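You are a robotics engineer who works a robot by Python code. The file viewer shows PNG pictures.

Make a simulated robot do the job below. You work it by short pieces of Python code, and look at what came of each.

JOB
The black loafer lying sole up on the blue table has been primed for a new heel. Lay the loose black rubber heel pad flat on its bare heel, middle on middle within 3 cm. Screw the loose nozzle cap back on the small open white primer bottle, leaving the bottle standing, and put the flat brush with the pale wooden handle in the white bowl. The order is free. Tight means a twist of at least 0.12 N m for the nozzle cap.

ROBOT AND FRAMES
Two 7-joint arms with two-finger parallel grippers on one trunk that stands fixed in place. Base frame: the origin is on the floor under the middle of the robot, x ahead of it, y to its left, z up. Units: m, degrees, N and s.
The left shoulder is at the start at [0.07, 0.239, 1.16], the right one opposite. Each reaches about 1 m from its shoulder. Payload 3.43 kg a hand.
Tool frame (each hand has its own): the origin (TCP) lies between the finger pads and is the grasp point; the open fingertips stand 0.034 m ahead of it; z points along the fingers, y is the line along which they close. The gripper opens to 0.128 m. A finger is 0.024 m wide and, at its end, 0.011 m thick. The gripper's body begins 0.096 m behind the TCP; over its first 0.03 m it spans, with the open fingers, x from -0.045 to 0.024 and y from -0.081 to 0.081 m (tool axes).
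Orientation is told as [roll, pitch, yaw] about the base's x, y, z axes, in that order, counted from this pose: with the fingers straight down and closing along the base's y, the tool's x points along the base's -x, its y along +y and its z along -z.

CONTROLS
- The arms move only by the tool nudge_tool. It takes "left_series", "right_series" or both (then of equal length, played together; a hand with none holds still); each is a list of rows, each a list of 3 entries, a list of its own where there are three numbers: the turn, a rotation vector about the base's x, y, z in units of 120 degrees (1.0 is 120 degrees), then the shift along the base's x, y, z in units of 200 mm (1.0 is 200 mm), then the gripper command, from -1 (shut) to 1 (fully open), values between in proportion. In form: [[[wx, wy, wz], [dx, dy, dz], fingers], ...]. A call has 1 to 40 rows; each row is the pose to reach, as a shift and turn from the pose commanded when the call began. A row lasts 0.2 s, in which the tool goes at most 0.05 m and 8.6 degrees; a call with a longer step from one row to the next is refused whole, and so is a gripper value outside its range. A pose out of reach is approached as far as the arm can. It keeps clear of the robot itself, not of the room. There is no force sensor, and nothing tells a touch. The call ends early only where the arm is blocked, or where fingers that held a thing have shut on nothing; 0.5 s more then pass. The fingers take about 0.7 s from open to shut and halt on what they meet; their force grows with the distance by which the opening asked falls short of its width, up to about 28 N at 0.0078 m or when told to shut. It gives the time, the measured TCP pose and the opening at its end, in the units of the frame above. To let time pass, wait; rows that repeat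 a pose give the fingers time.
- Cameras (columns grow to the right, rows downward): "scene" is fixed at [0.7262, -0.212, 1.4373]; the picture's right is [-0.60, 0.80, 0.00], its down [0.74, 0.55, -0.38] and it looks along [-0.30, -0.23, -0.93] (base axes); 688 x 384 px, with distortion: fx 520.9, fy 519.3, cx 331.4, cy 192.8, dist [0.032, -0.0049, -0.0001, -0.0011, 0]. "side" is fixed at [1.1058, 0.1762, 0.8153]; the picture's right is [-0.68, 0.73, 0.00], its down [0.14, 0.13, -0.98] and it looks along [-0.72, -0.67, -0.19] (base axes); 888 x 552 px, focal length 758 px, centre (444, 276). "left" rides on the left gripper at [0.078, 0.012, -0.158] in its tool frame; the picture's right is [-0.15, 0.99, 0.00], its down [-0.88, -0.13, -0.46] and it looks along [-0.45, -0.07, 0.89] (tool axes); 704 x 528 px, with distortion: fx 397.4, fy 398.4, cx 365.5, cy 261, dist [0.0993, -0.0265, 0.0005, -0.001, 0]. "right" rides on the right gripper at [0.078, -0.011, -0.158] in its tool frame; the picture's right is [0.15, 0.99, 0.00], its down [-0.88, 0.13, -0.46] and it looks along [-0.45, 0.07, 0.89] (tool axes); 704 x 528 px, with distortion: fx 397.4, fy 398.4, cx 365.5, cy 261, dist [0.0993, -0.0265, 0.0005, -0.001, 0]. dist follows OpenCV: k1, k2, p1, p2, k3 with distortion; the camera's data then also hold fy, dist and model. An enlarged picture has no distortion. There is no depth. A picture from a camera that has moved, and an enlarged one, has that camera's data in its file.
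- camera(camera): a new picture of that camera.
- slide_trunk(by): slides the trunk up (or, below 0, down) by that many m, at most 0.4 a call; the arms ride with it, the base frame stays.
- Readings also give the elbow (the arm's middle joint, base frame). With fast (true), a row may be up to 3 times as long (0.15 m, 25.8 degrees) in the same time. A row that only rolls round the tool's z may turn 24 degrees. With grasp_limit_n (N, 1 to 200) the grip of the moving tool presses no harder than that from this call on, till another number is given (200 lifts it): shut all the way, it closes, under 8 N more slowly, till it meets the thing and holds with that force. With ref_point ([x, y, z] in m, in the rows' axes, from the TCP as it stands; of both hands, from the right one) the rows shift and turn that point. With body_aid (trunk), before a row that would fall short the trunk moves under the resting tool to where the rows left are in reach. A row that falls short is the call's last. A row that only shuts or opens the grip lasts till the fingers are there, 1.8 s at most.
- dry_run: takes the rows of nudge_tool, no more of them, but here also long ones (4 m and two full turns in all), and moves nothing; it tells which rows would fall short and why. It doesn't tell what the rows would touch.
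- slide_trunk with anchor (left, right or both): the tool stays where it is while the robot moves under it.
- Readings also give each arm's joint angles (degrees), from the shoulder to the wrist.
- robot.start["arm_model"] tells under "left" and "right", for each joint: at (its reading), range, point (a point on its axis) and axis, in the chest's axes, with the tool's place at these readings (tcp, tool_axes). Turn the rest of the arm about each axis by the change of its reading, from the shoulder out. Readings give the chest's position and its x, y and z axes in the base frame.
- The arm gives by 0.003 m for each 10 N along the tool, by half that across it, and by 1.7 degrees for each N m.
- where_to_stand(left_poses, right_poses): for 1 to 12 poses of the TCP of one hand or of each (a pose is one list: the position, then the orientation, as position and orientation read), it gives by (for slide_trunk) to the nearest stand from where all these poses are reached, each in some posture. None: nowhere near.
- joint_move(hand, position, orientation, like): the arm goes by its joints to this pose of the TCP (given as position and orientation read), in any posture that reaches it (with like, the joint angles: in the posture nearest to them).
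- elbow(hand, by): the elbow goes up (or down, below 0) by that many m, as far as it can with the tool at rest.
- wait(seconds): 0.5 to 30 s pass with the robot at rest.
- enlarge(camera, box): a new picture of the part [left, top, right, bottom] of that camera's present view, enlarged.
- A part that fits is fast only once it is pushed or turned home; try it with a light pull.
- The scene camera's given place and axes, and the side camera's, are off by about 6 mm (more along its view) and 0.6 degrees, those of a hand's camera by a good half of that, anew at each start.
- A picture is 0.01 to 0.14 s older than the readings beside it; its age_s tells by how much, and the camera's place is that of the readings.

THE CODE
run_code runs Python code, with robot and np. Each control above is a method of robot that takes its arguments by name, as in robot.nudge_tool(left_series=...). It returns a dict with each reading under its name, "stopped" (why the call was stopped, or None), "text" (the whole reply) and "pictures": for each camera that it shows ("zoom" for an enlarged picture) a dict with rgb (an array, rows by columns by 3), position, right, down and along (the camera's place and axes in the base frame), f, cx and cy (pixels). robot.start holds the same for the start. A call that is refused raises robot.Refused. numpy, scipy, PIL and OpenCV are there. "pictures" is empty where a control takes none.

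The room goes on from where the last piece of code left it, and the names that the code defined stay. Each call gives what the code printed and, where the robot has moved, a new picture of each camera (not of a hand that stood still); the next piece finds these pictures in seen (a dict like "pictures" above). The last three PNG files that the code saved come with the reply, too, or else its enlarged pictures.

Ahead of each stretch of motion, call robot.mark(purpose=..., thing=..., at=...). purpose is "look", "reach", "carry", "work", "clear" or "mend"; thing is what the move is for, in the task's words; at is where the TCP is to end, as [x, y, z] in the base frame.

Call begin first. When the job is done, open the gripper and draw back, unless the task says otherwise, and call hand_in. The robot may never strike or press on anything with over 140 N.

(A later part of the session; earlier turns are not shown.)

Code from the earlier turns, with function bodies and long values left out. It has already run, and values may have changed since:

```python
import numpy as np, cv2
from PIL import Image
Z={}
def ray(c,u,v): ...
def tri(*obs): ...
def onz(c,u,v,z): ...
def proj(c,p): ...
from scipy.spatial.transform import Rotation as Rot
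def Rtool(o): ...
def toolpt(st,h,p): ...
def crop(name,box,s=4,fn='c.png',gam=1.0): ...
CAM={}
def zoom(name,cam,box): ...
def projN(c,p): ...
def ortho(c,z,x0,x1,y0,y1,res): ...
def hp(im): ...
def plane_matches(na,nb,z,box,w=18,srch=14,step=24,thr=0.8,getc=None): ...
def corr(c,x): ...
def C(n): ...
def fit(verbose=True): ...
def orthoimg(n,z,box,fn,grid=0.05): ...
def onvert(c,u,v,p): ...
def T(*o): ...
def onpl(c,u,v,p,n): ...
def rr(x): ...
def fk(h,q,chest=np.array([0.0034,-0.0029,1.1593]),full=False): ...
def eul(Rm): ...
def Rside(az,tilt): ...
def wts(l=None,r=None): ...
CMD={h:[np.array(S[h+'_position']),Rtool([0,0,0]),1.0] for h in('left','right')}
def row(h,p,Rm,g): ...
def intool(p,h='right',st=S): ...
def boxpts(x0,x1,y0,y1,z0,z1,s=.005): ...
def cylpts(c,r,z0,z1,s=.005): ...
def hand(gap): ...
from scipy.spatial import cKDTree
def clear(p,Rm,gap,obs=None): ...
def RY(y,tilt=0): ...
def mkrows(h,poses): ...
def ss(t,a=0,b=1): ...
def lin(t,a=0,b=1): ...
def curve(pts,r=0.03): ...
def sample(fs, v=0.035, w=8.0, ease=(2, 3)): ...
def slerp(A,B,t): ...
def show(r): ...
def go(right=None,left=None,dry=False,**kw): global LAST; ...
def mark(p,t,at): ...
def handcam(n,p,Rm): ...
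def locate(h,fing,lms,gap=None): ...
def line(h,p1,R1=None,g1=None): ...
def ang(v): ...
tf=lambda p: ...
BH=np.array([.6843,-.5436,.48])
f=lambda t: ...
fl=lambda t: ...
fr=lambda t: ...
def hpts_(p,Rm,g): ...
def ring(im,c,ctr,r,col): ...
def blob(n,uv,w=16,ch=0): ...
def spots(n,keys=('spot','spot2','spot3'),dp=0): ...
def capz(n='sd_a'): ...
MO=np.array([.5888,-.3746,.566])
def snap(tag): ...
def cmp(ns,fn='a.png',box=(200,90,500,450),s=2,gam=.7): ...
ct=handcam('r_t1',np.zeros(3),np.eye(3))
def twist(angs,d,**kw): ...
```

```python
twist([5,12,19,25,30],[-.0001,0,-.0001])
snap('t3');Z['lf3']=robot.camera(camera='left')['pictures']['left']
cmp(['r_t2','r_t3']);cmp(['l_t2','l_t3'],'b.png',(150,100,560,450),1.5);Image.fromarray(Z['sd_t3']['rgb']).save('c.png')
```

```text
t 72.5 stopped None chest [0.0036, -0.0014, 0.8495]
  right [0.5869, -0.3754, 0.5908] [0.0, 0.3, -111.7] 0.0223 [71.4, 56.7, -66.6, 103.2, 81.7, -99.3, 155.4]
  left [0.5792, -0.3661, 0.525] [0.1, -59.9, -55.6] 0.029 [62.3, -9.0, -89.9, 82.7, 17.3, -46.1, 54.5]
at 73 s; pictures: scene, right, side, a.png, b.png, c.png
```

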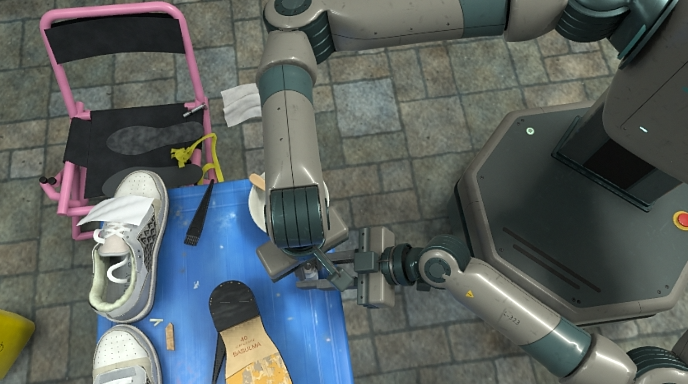

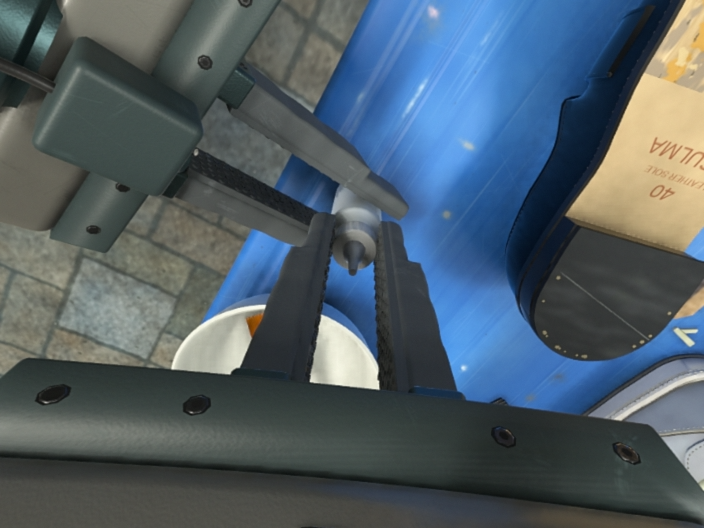

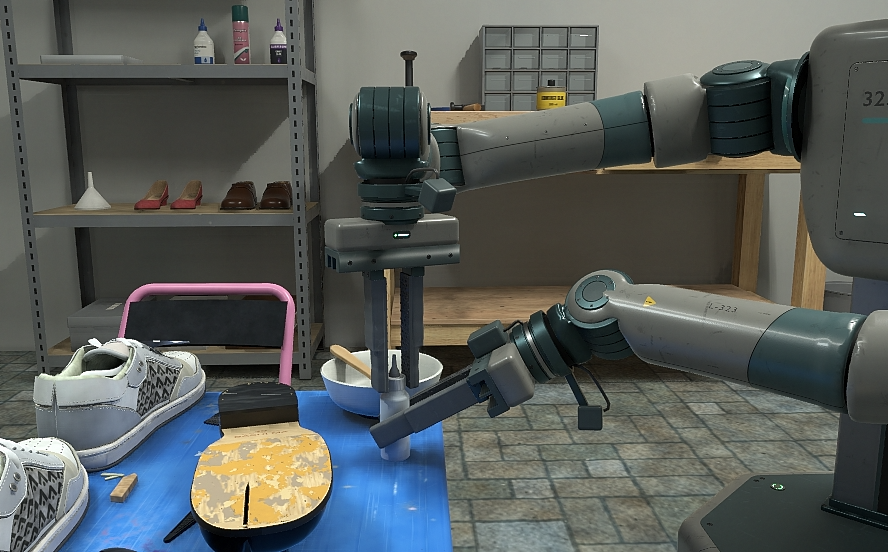

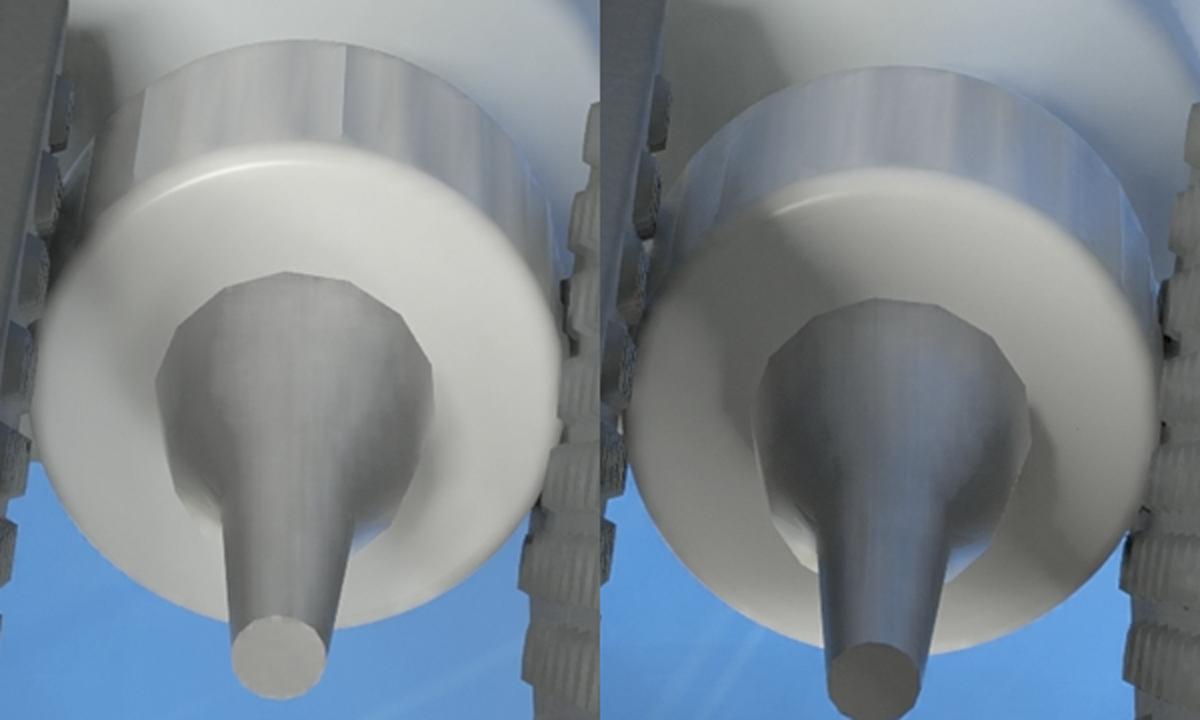

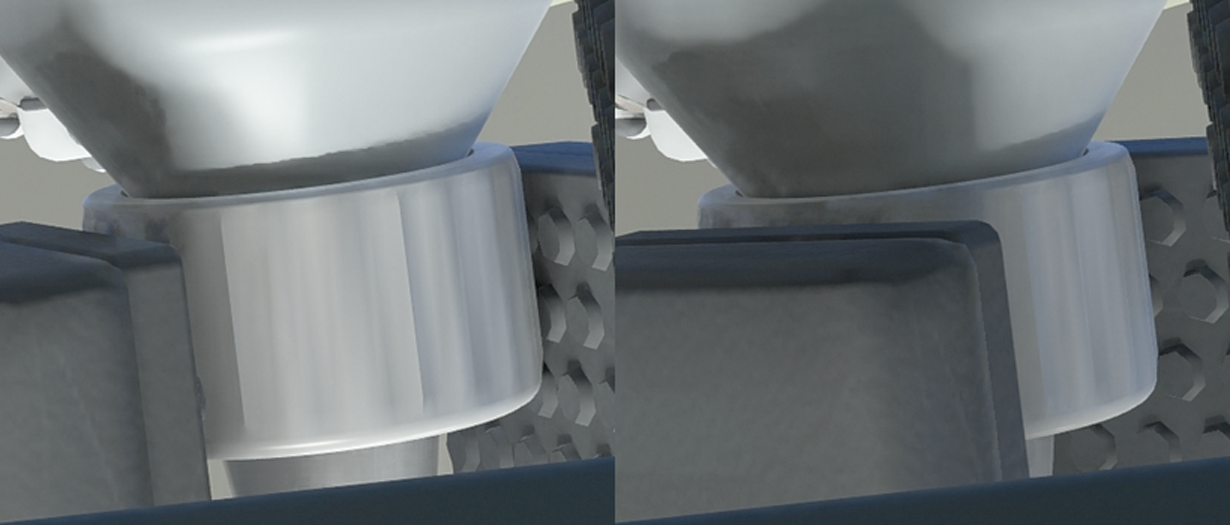

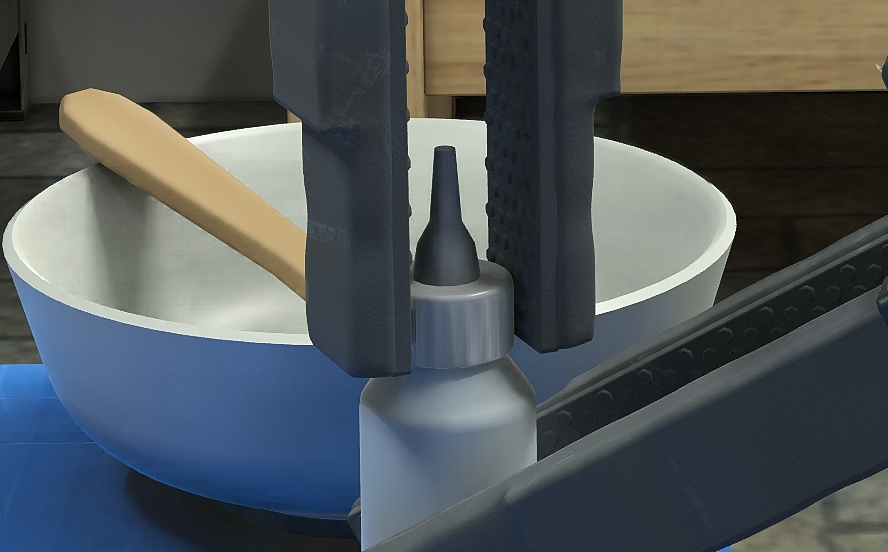

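```python
def relrot(na,nb,h,pose,maskf):
    CAM[na]=CAM[nb]=h
    A,B_=[cv2.cvtColor(Z[n]['rgb'],cv2.COLOR_RGB2GRAY) for n in(na,nb)]
    A,B_=[np.clip(128+4*(x.astype(np.float32)-cv2.GaussianBlur(x.astype(np.float32),(0,0),4)),0,255).astype(np.uint8) for x in(A,B_)]
    m=np.zeros(A.shape,np.uint8);maskf(m)
    a=cv2.goodFeaturesToTrack(A,200,.03,6,mask=m);b,st,er=cv2.calcOpticalFlowPyrLK(A,B_,a,None,winSize=(15,15),maxLevel=1)
    return a[st[:,0]==1,0],b[st[:,0]==1,0]
def mk(m):
    m[335:395,40:70]=255   # far shelf upright
for nb in('lf1','lf2','lf3'):
    a,b=relrot('lf0',nb,'left',None,mk);c=handcam('lf0',*CMD['left'][:2])
    d=[ang(ray(c,*x)[1])-ang(ray(c,*y)[1]) for x,y in zip(a,b)];print(nb,len(d),'yaw of left hand',np.median(d).round(3),np.std(d).round(3),'-> N m',(np.median(d)/1.7).round(3))
Z['rf3']=robot.camera(camera='right')['pictures']['right']
cmp(['lf0','lf3'],'a.png',(0,270,200,410),3,.6)
```

```text
lf1 9 yaw of left hand 0.083 0.013 -> N m 0.049
lf2 9 yaw of left hand -0.374 0.006 -> N m -0.22
lf3 9 yaw of left hand -0.56 0.006 -> N m -0.33
at 73 s; pictures: a.png
```

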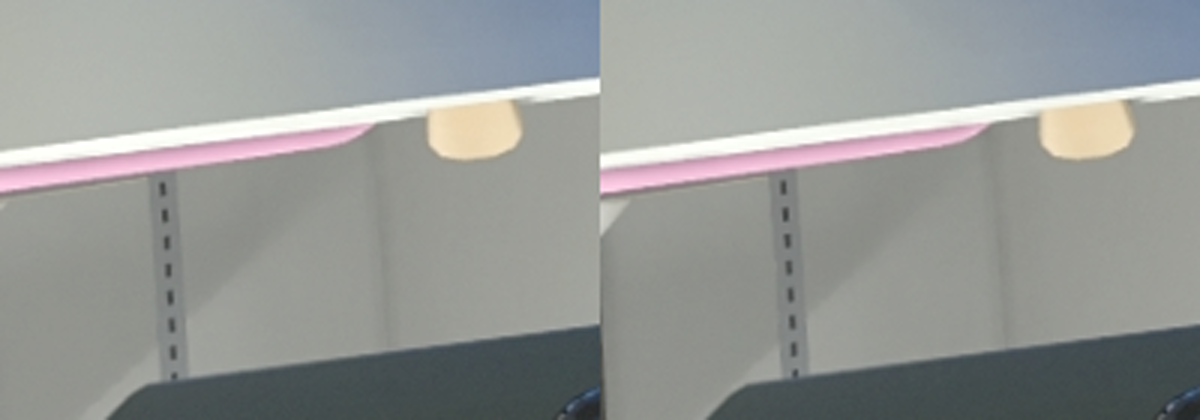

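```python
pL,RL_,_=CMD['left'];pL1=pL-RL_[:,2]*.15
p0,Rm,_=CMD['right'];p1=np.array([*(p0[:2]+BH[:2]-MO[:2]),.592])
mid=(p0+p1)/2+np.array([-.868,-.497,0])*.015+[0,0,.03]
cv_=curve([p0,p0+[.002,-.004,.024],mid,p1+[-.003,.003,.024],p1],[.02,.05,.02])
pa,pb=sample([lambda t:(cv_(t),Rm,0.0),lambda t:(pL+(pL1-pL)*(1-(1-lin(t,0,.9))**2),RL_,.06)],v=.028,ease=(3,4))
for a,b in zip(pa[:7],pb[:7]):
    ob={'b':cKDTree(cylpts(MO[:2],.0155,.48,.548,.003)+a[0]-p0)};print(clear(*b,obs=ob)['b'],end=' ')
assert go(pa,pb,dry=True)
mark('clear','small open white primer bottle',pL1)
go(left=[(pL,RL_,.06)])
Z['rf4']=robot.camera(camera='right')['pictures']['right']
mark('carry','small open white primer bottle',p1)
go(pa,pb)
zoom('r_t4','right',[296,200,414,288]);zoom('sd_a','side',[150,325,310,455]);zoom('r_a','right',[200,100,520,340])
```

```text
(12, 'fing') (13, 'fing') (21, 'fing') (53, 'fing') (95, 'fing') (138, 'fing') (178, 'fing') 13 rows: every row is in reach
t 73.7 stopped None chest [0.0036, -0.0014, 0.8494]
  right [0.5865, -0.3759, 0.5918] [-0.1, 0.3, -112.4] 0.0222 [71.3, 56.8, -66.5, 103.1, 81.7, -99.3, 156.0]
  left [0.5795, -0.3654, 0.5251] [0.3, -59.7, -55.1] 0.0603 [62.2, -9.0, -89.8, 82.8, 17.0, -46.7, 54.8]
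t 76.8 stopped None chest [0.0036, -0.0025, 0.8487]
  right [0.6826, -0.5439, 0.592] [0.2, 0.0, -111.6] 0.0222 [75.9, 53.6, -66.2, 65.8, 77.1, -97.3, 121.2]
  left [0.5062, -0.2604, 0.5993] [0.2, -59.7, -55.1] 0.0603 [65.2, 3.6, -87.5, 114.5, 17.7, -65.5, 59.9]
at 77 s; pictures: scene, right, left, side, 261_zoom.png, 262_zoom.png, 263_zoom.png
```

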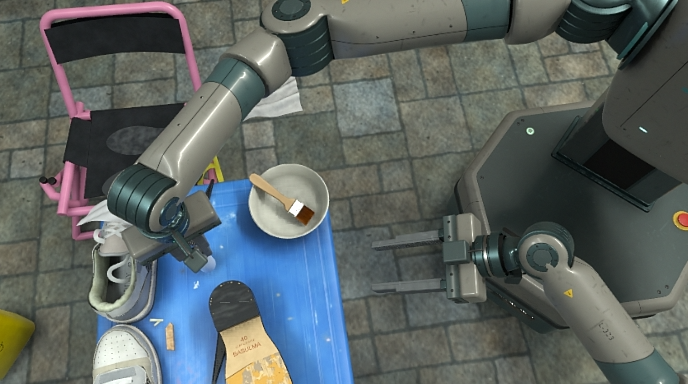

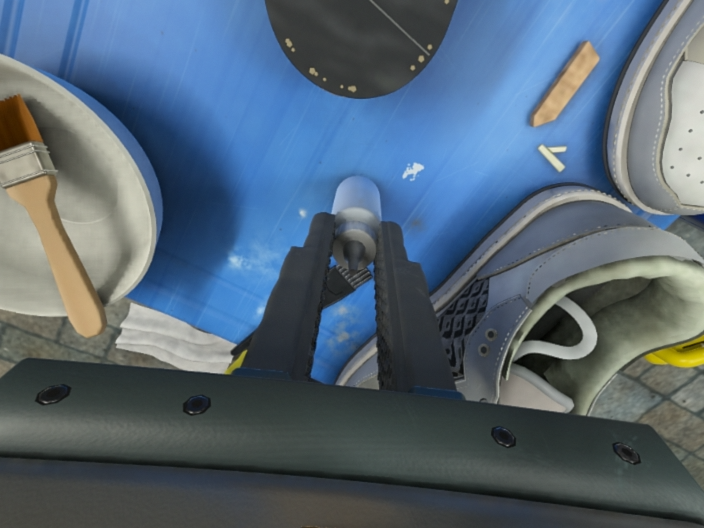

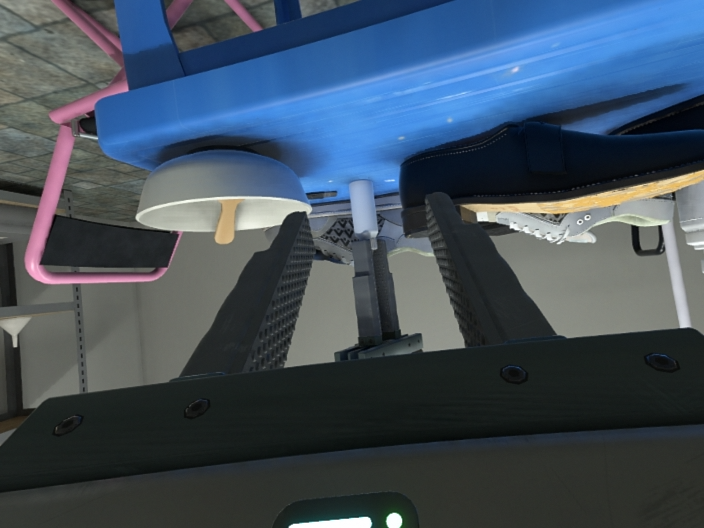

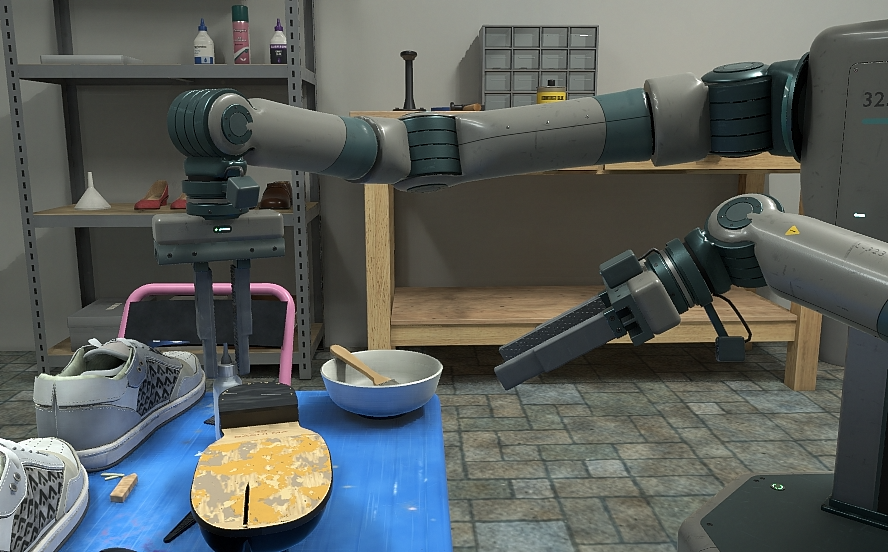

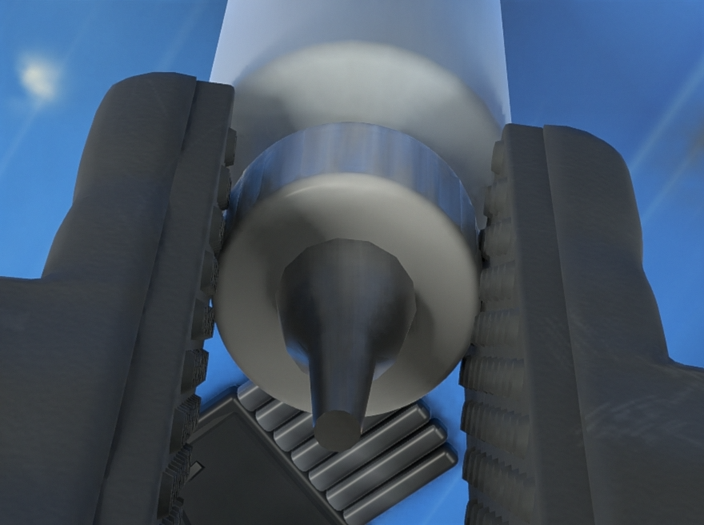

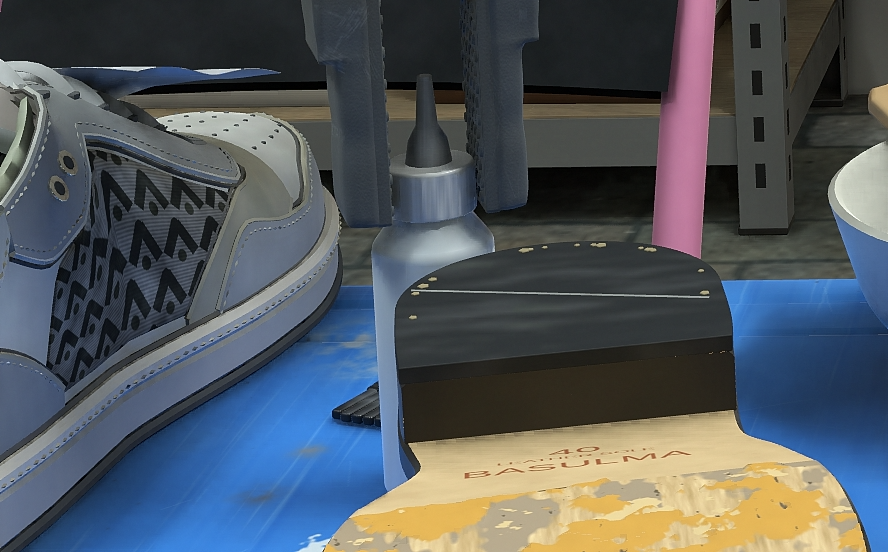

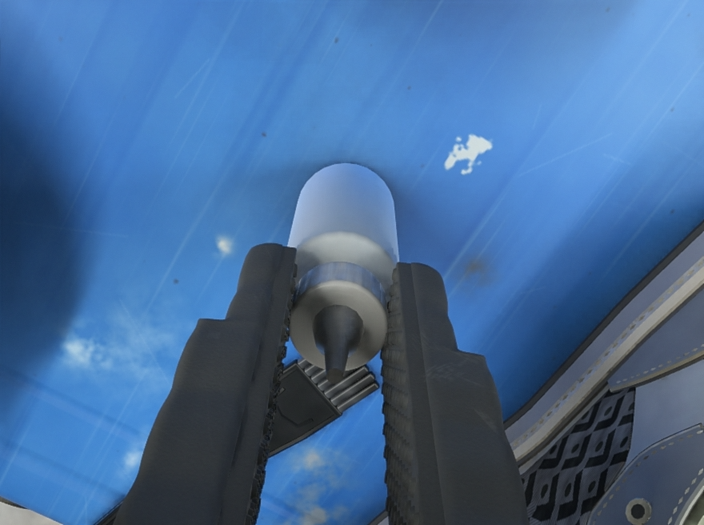

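```python
print('tip now',onvert(C('sd_a'),424,76,BH),'tip when standing',onvert(C('sd_t3'),444.5,148.5,MO))
zoom('l_a','left',[305,165,423,253])
```

```text
tip now [ 0.6835 -0.5431  0.5936] tip when standing [ 0.5888 -0.3746  0.5935]
at 77 s; pictures: 265_zoom.png
```

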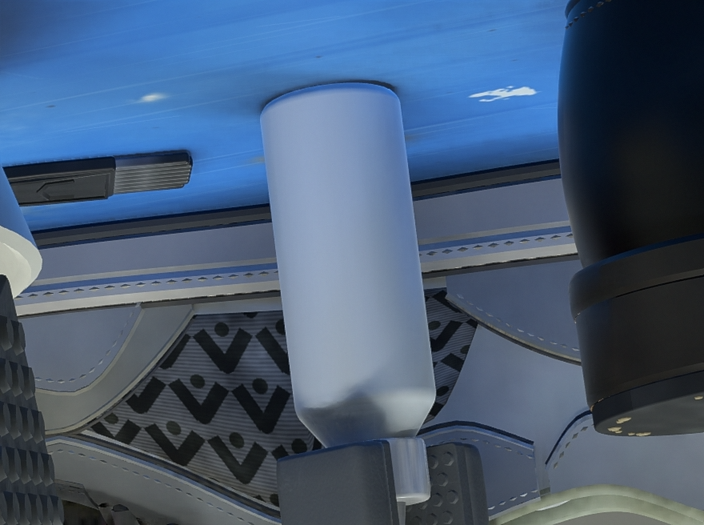

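```python
p0,Rm,_=CMD['right'];p1=p0+[-.09,-.02,.11]
cv_=curve([p0,p0+[0,0,.095],p1],[.05])
pa,=sample([lambda t:(cv_(t),Rm,.06)],v=.035,ease=(1,3))
assert go(pa,dry=True)
mark('clear','nozzle cap',p1)
go([(p0,Rm,.06)])
go(pa)
zoom('sd_f','side',[90,320,470,552]);zoom('sc_f','scene',[140,150,360,384])
a=np.abs(Z['sd_f']['rgb'].astype(int)-Z['sd1']['rgb']).astype(np.uint8)
Image.fromarray(Z['sd_f']['rgb']).save('a.png');Image.fromarray(Z['sc_f']['rgb']).save('b.png');Image.fromarray(np.clip(a.astype(int)*2,0,255).astype(np.uint8)).save('c.png')
```

```text
7 rows: every row is in reach
t 77.4 stopped None chest [0.0035, -0.0025, 0.8487]
  right [0.6825, -0.5449, 0.5906] [0.1, 0.0, -111.6] 0.0602 [75.9, 53.6, -66.2, 65.6, 77.2, -97.3, 121.1]
  left [0.5062, -0.2605, 0.5992] [0.2, -59.7, -55.1] 0.0603 [65.2, 3.6, -87.5, 114.5, 17.7, -65.5, 59.9]
t 79.3 stopped None chest [0.0041, -0.0019, 0.8481]
  right [0.5923, -0.5642, 0.7016] [0.2, 0.0, -111.6] 0.0602 [82.1, 65.9, -63.2, 83.4, 84.1, -108.7, 127.5]
  left [0.5064, -0.2602, 0.5998] [0.2, -59.7, -55.1] 0.0603 [65.4, 3.6, -87.4, 114.6, 18.0, -65.5, 59.8]
at 79 s; pictures: scene, right, side, a.png, b.png, c.png
```

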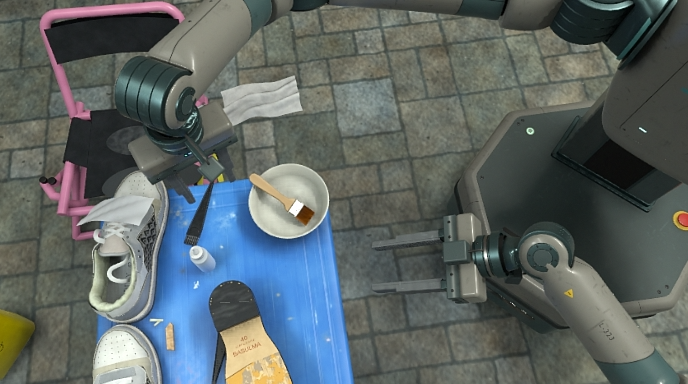

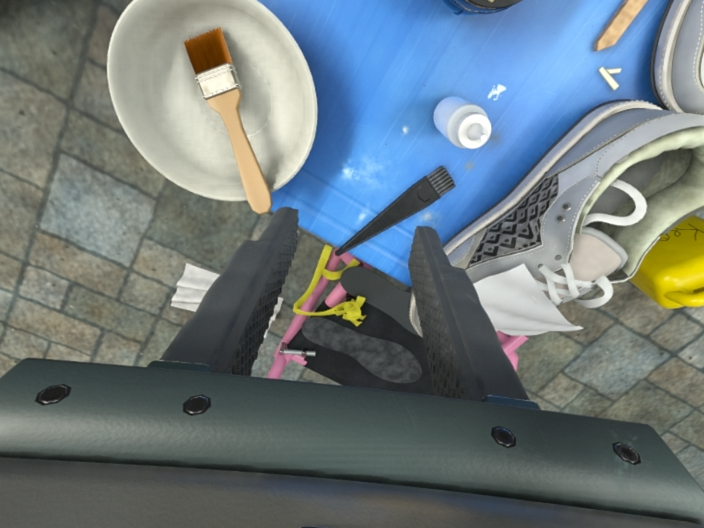

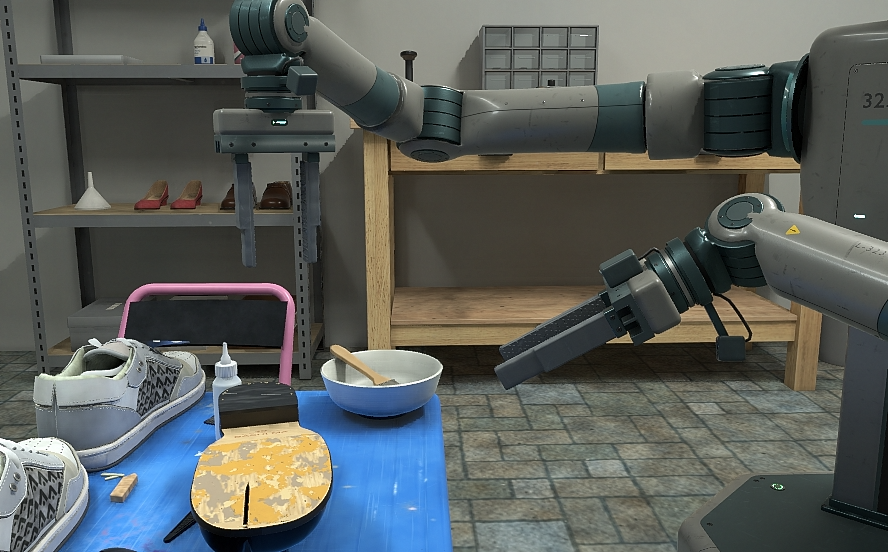

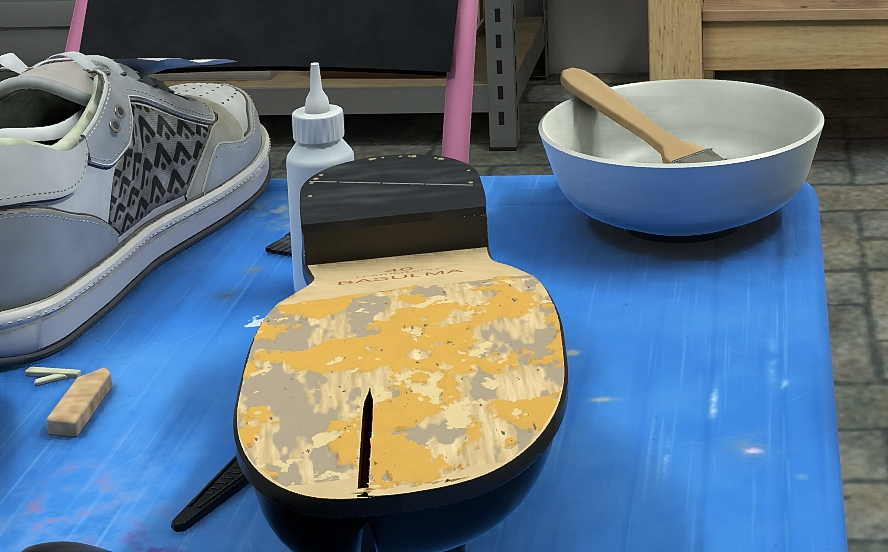

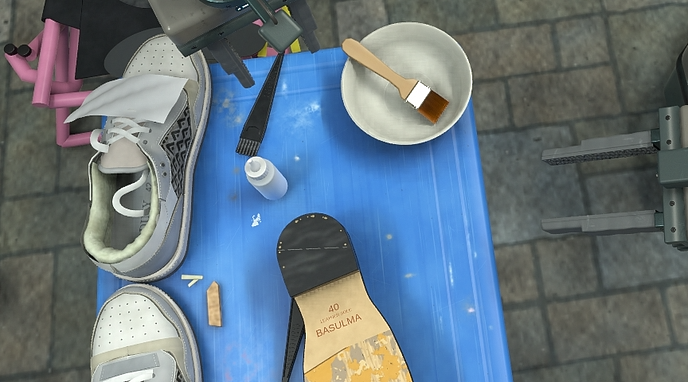

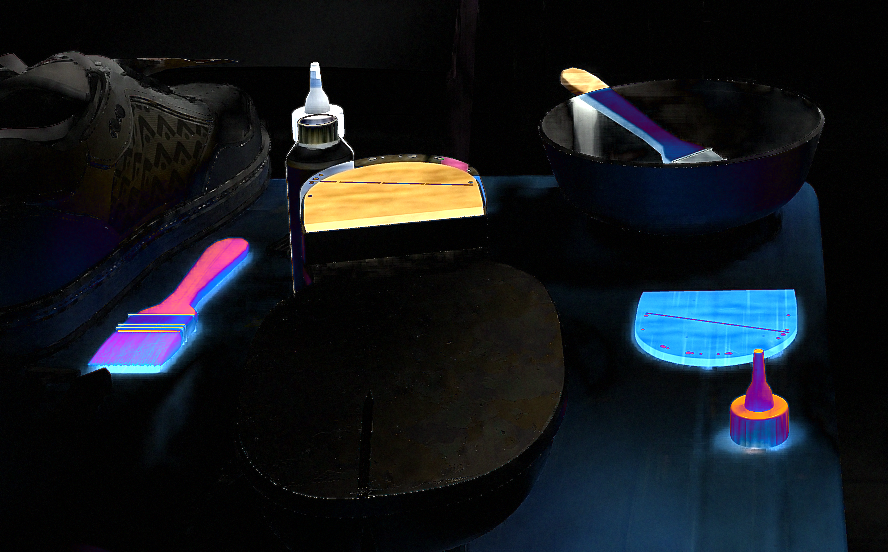

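Request:
hand_in()

```text
Handed in.
```

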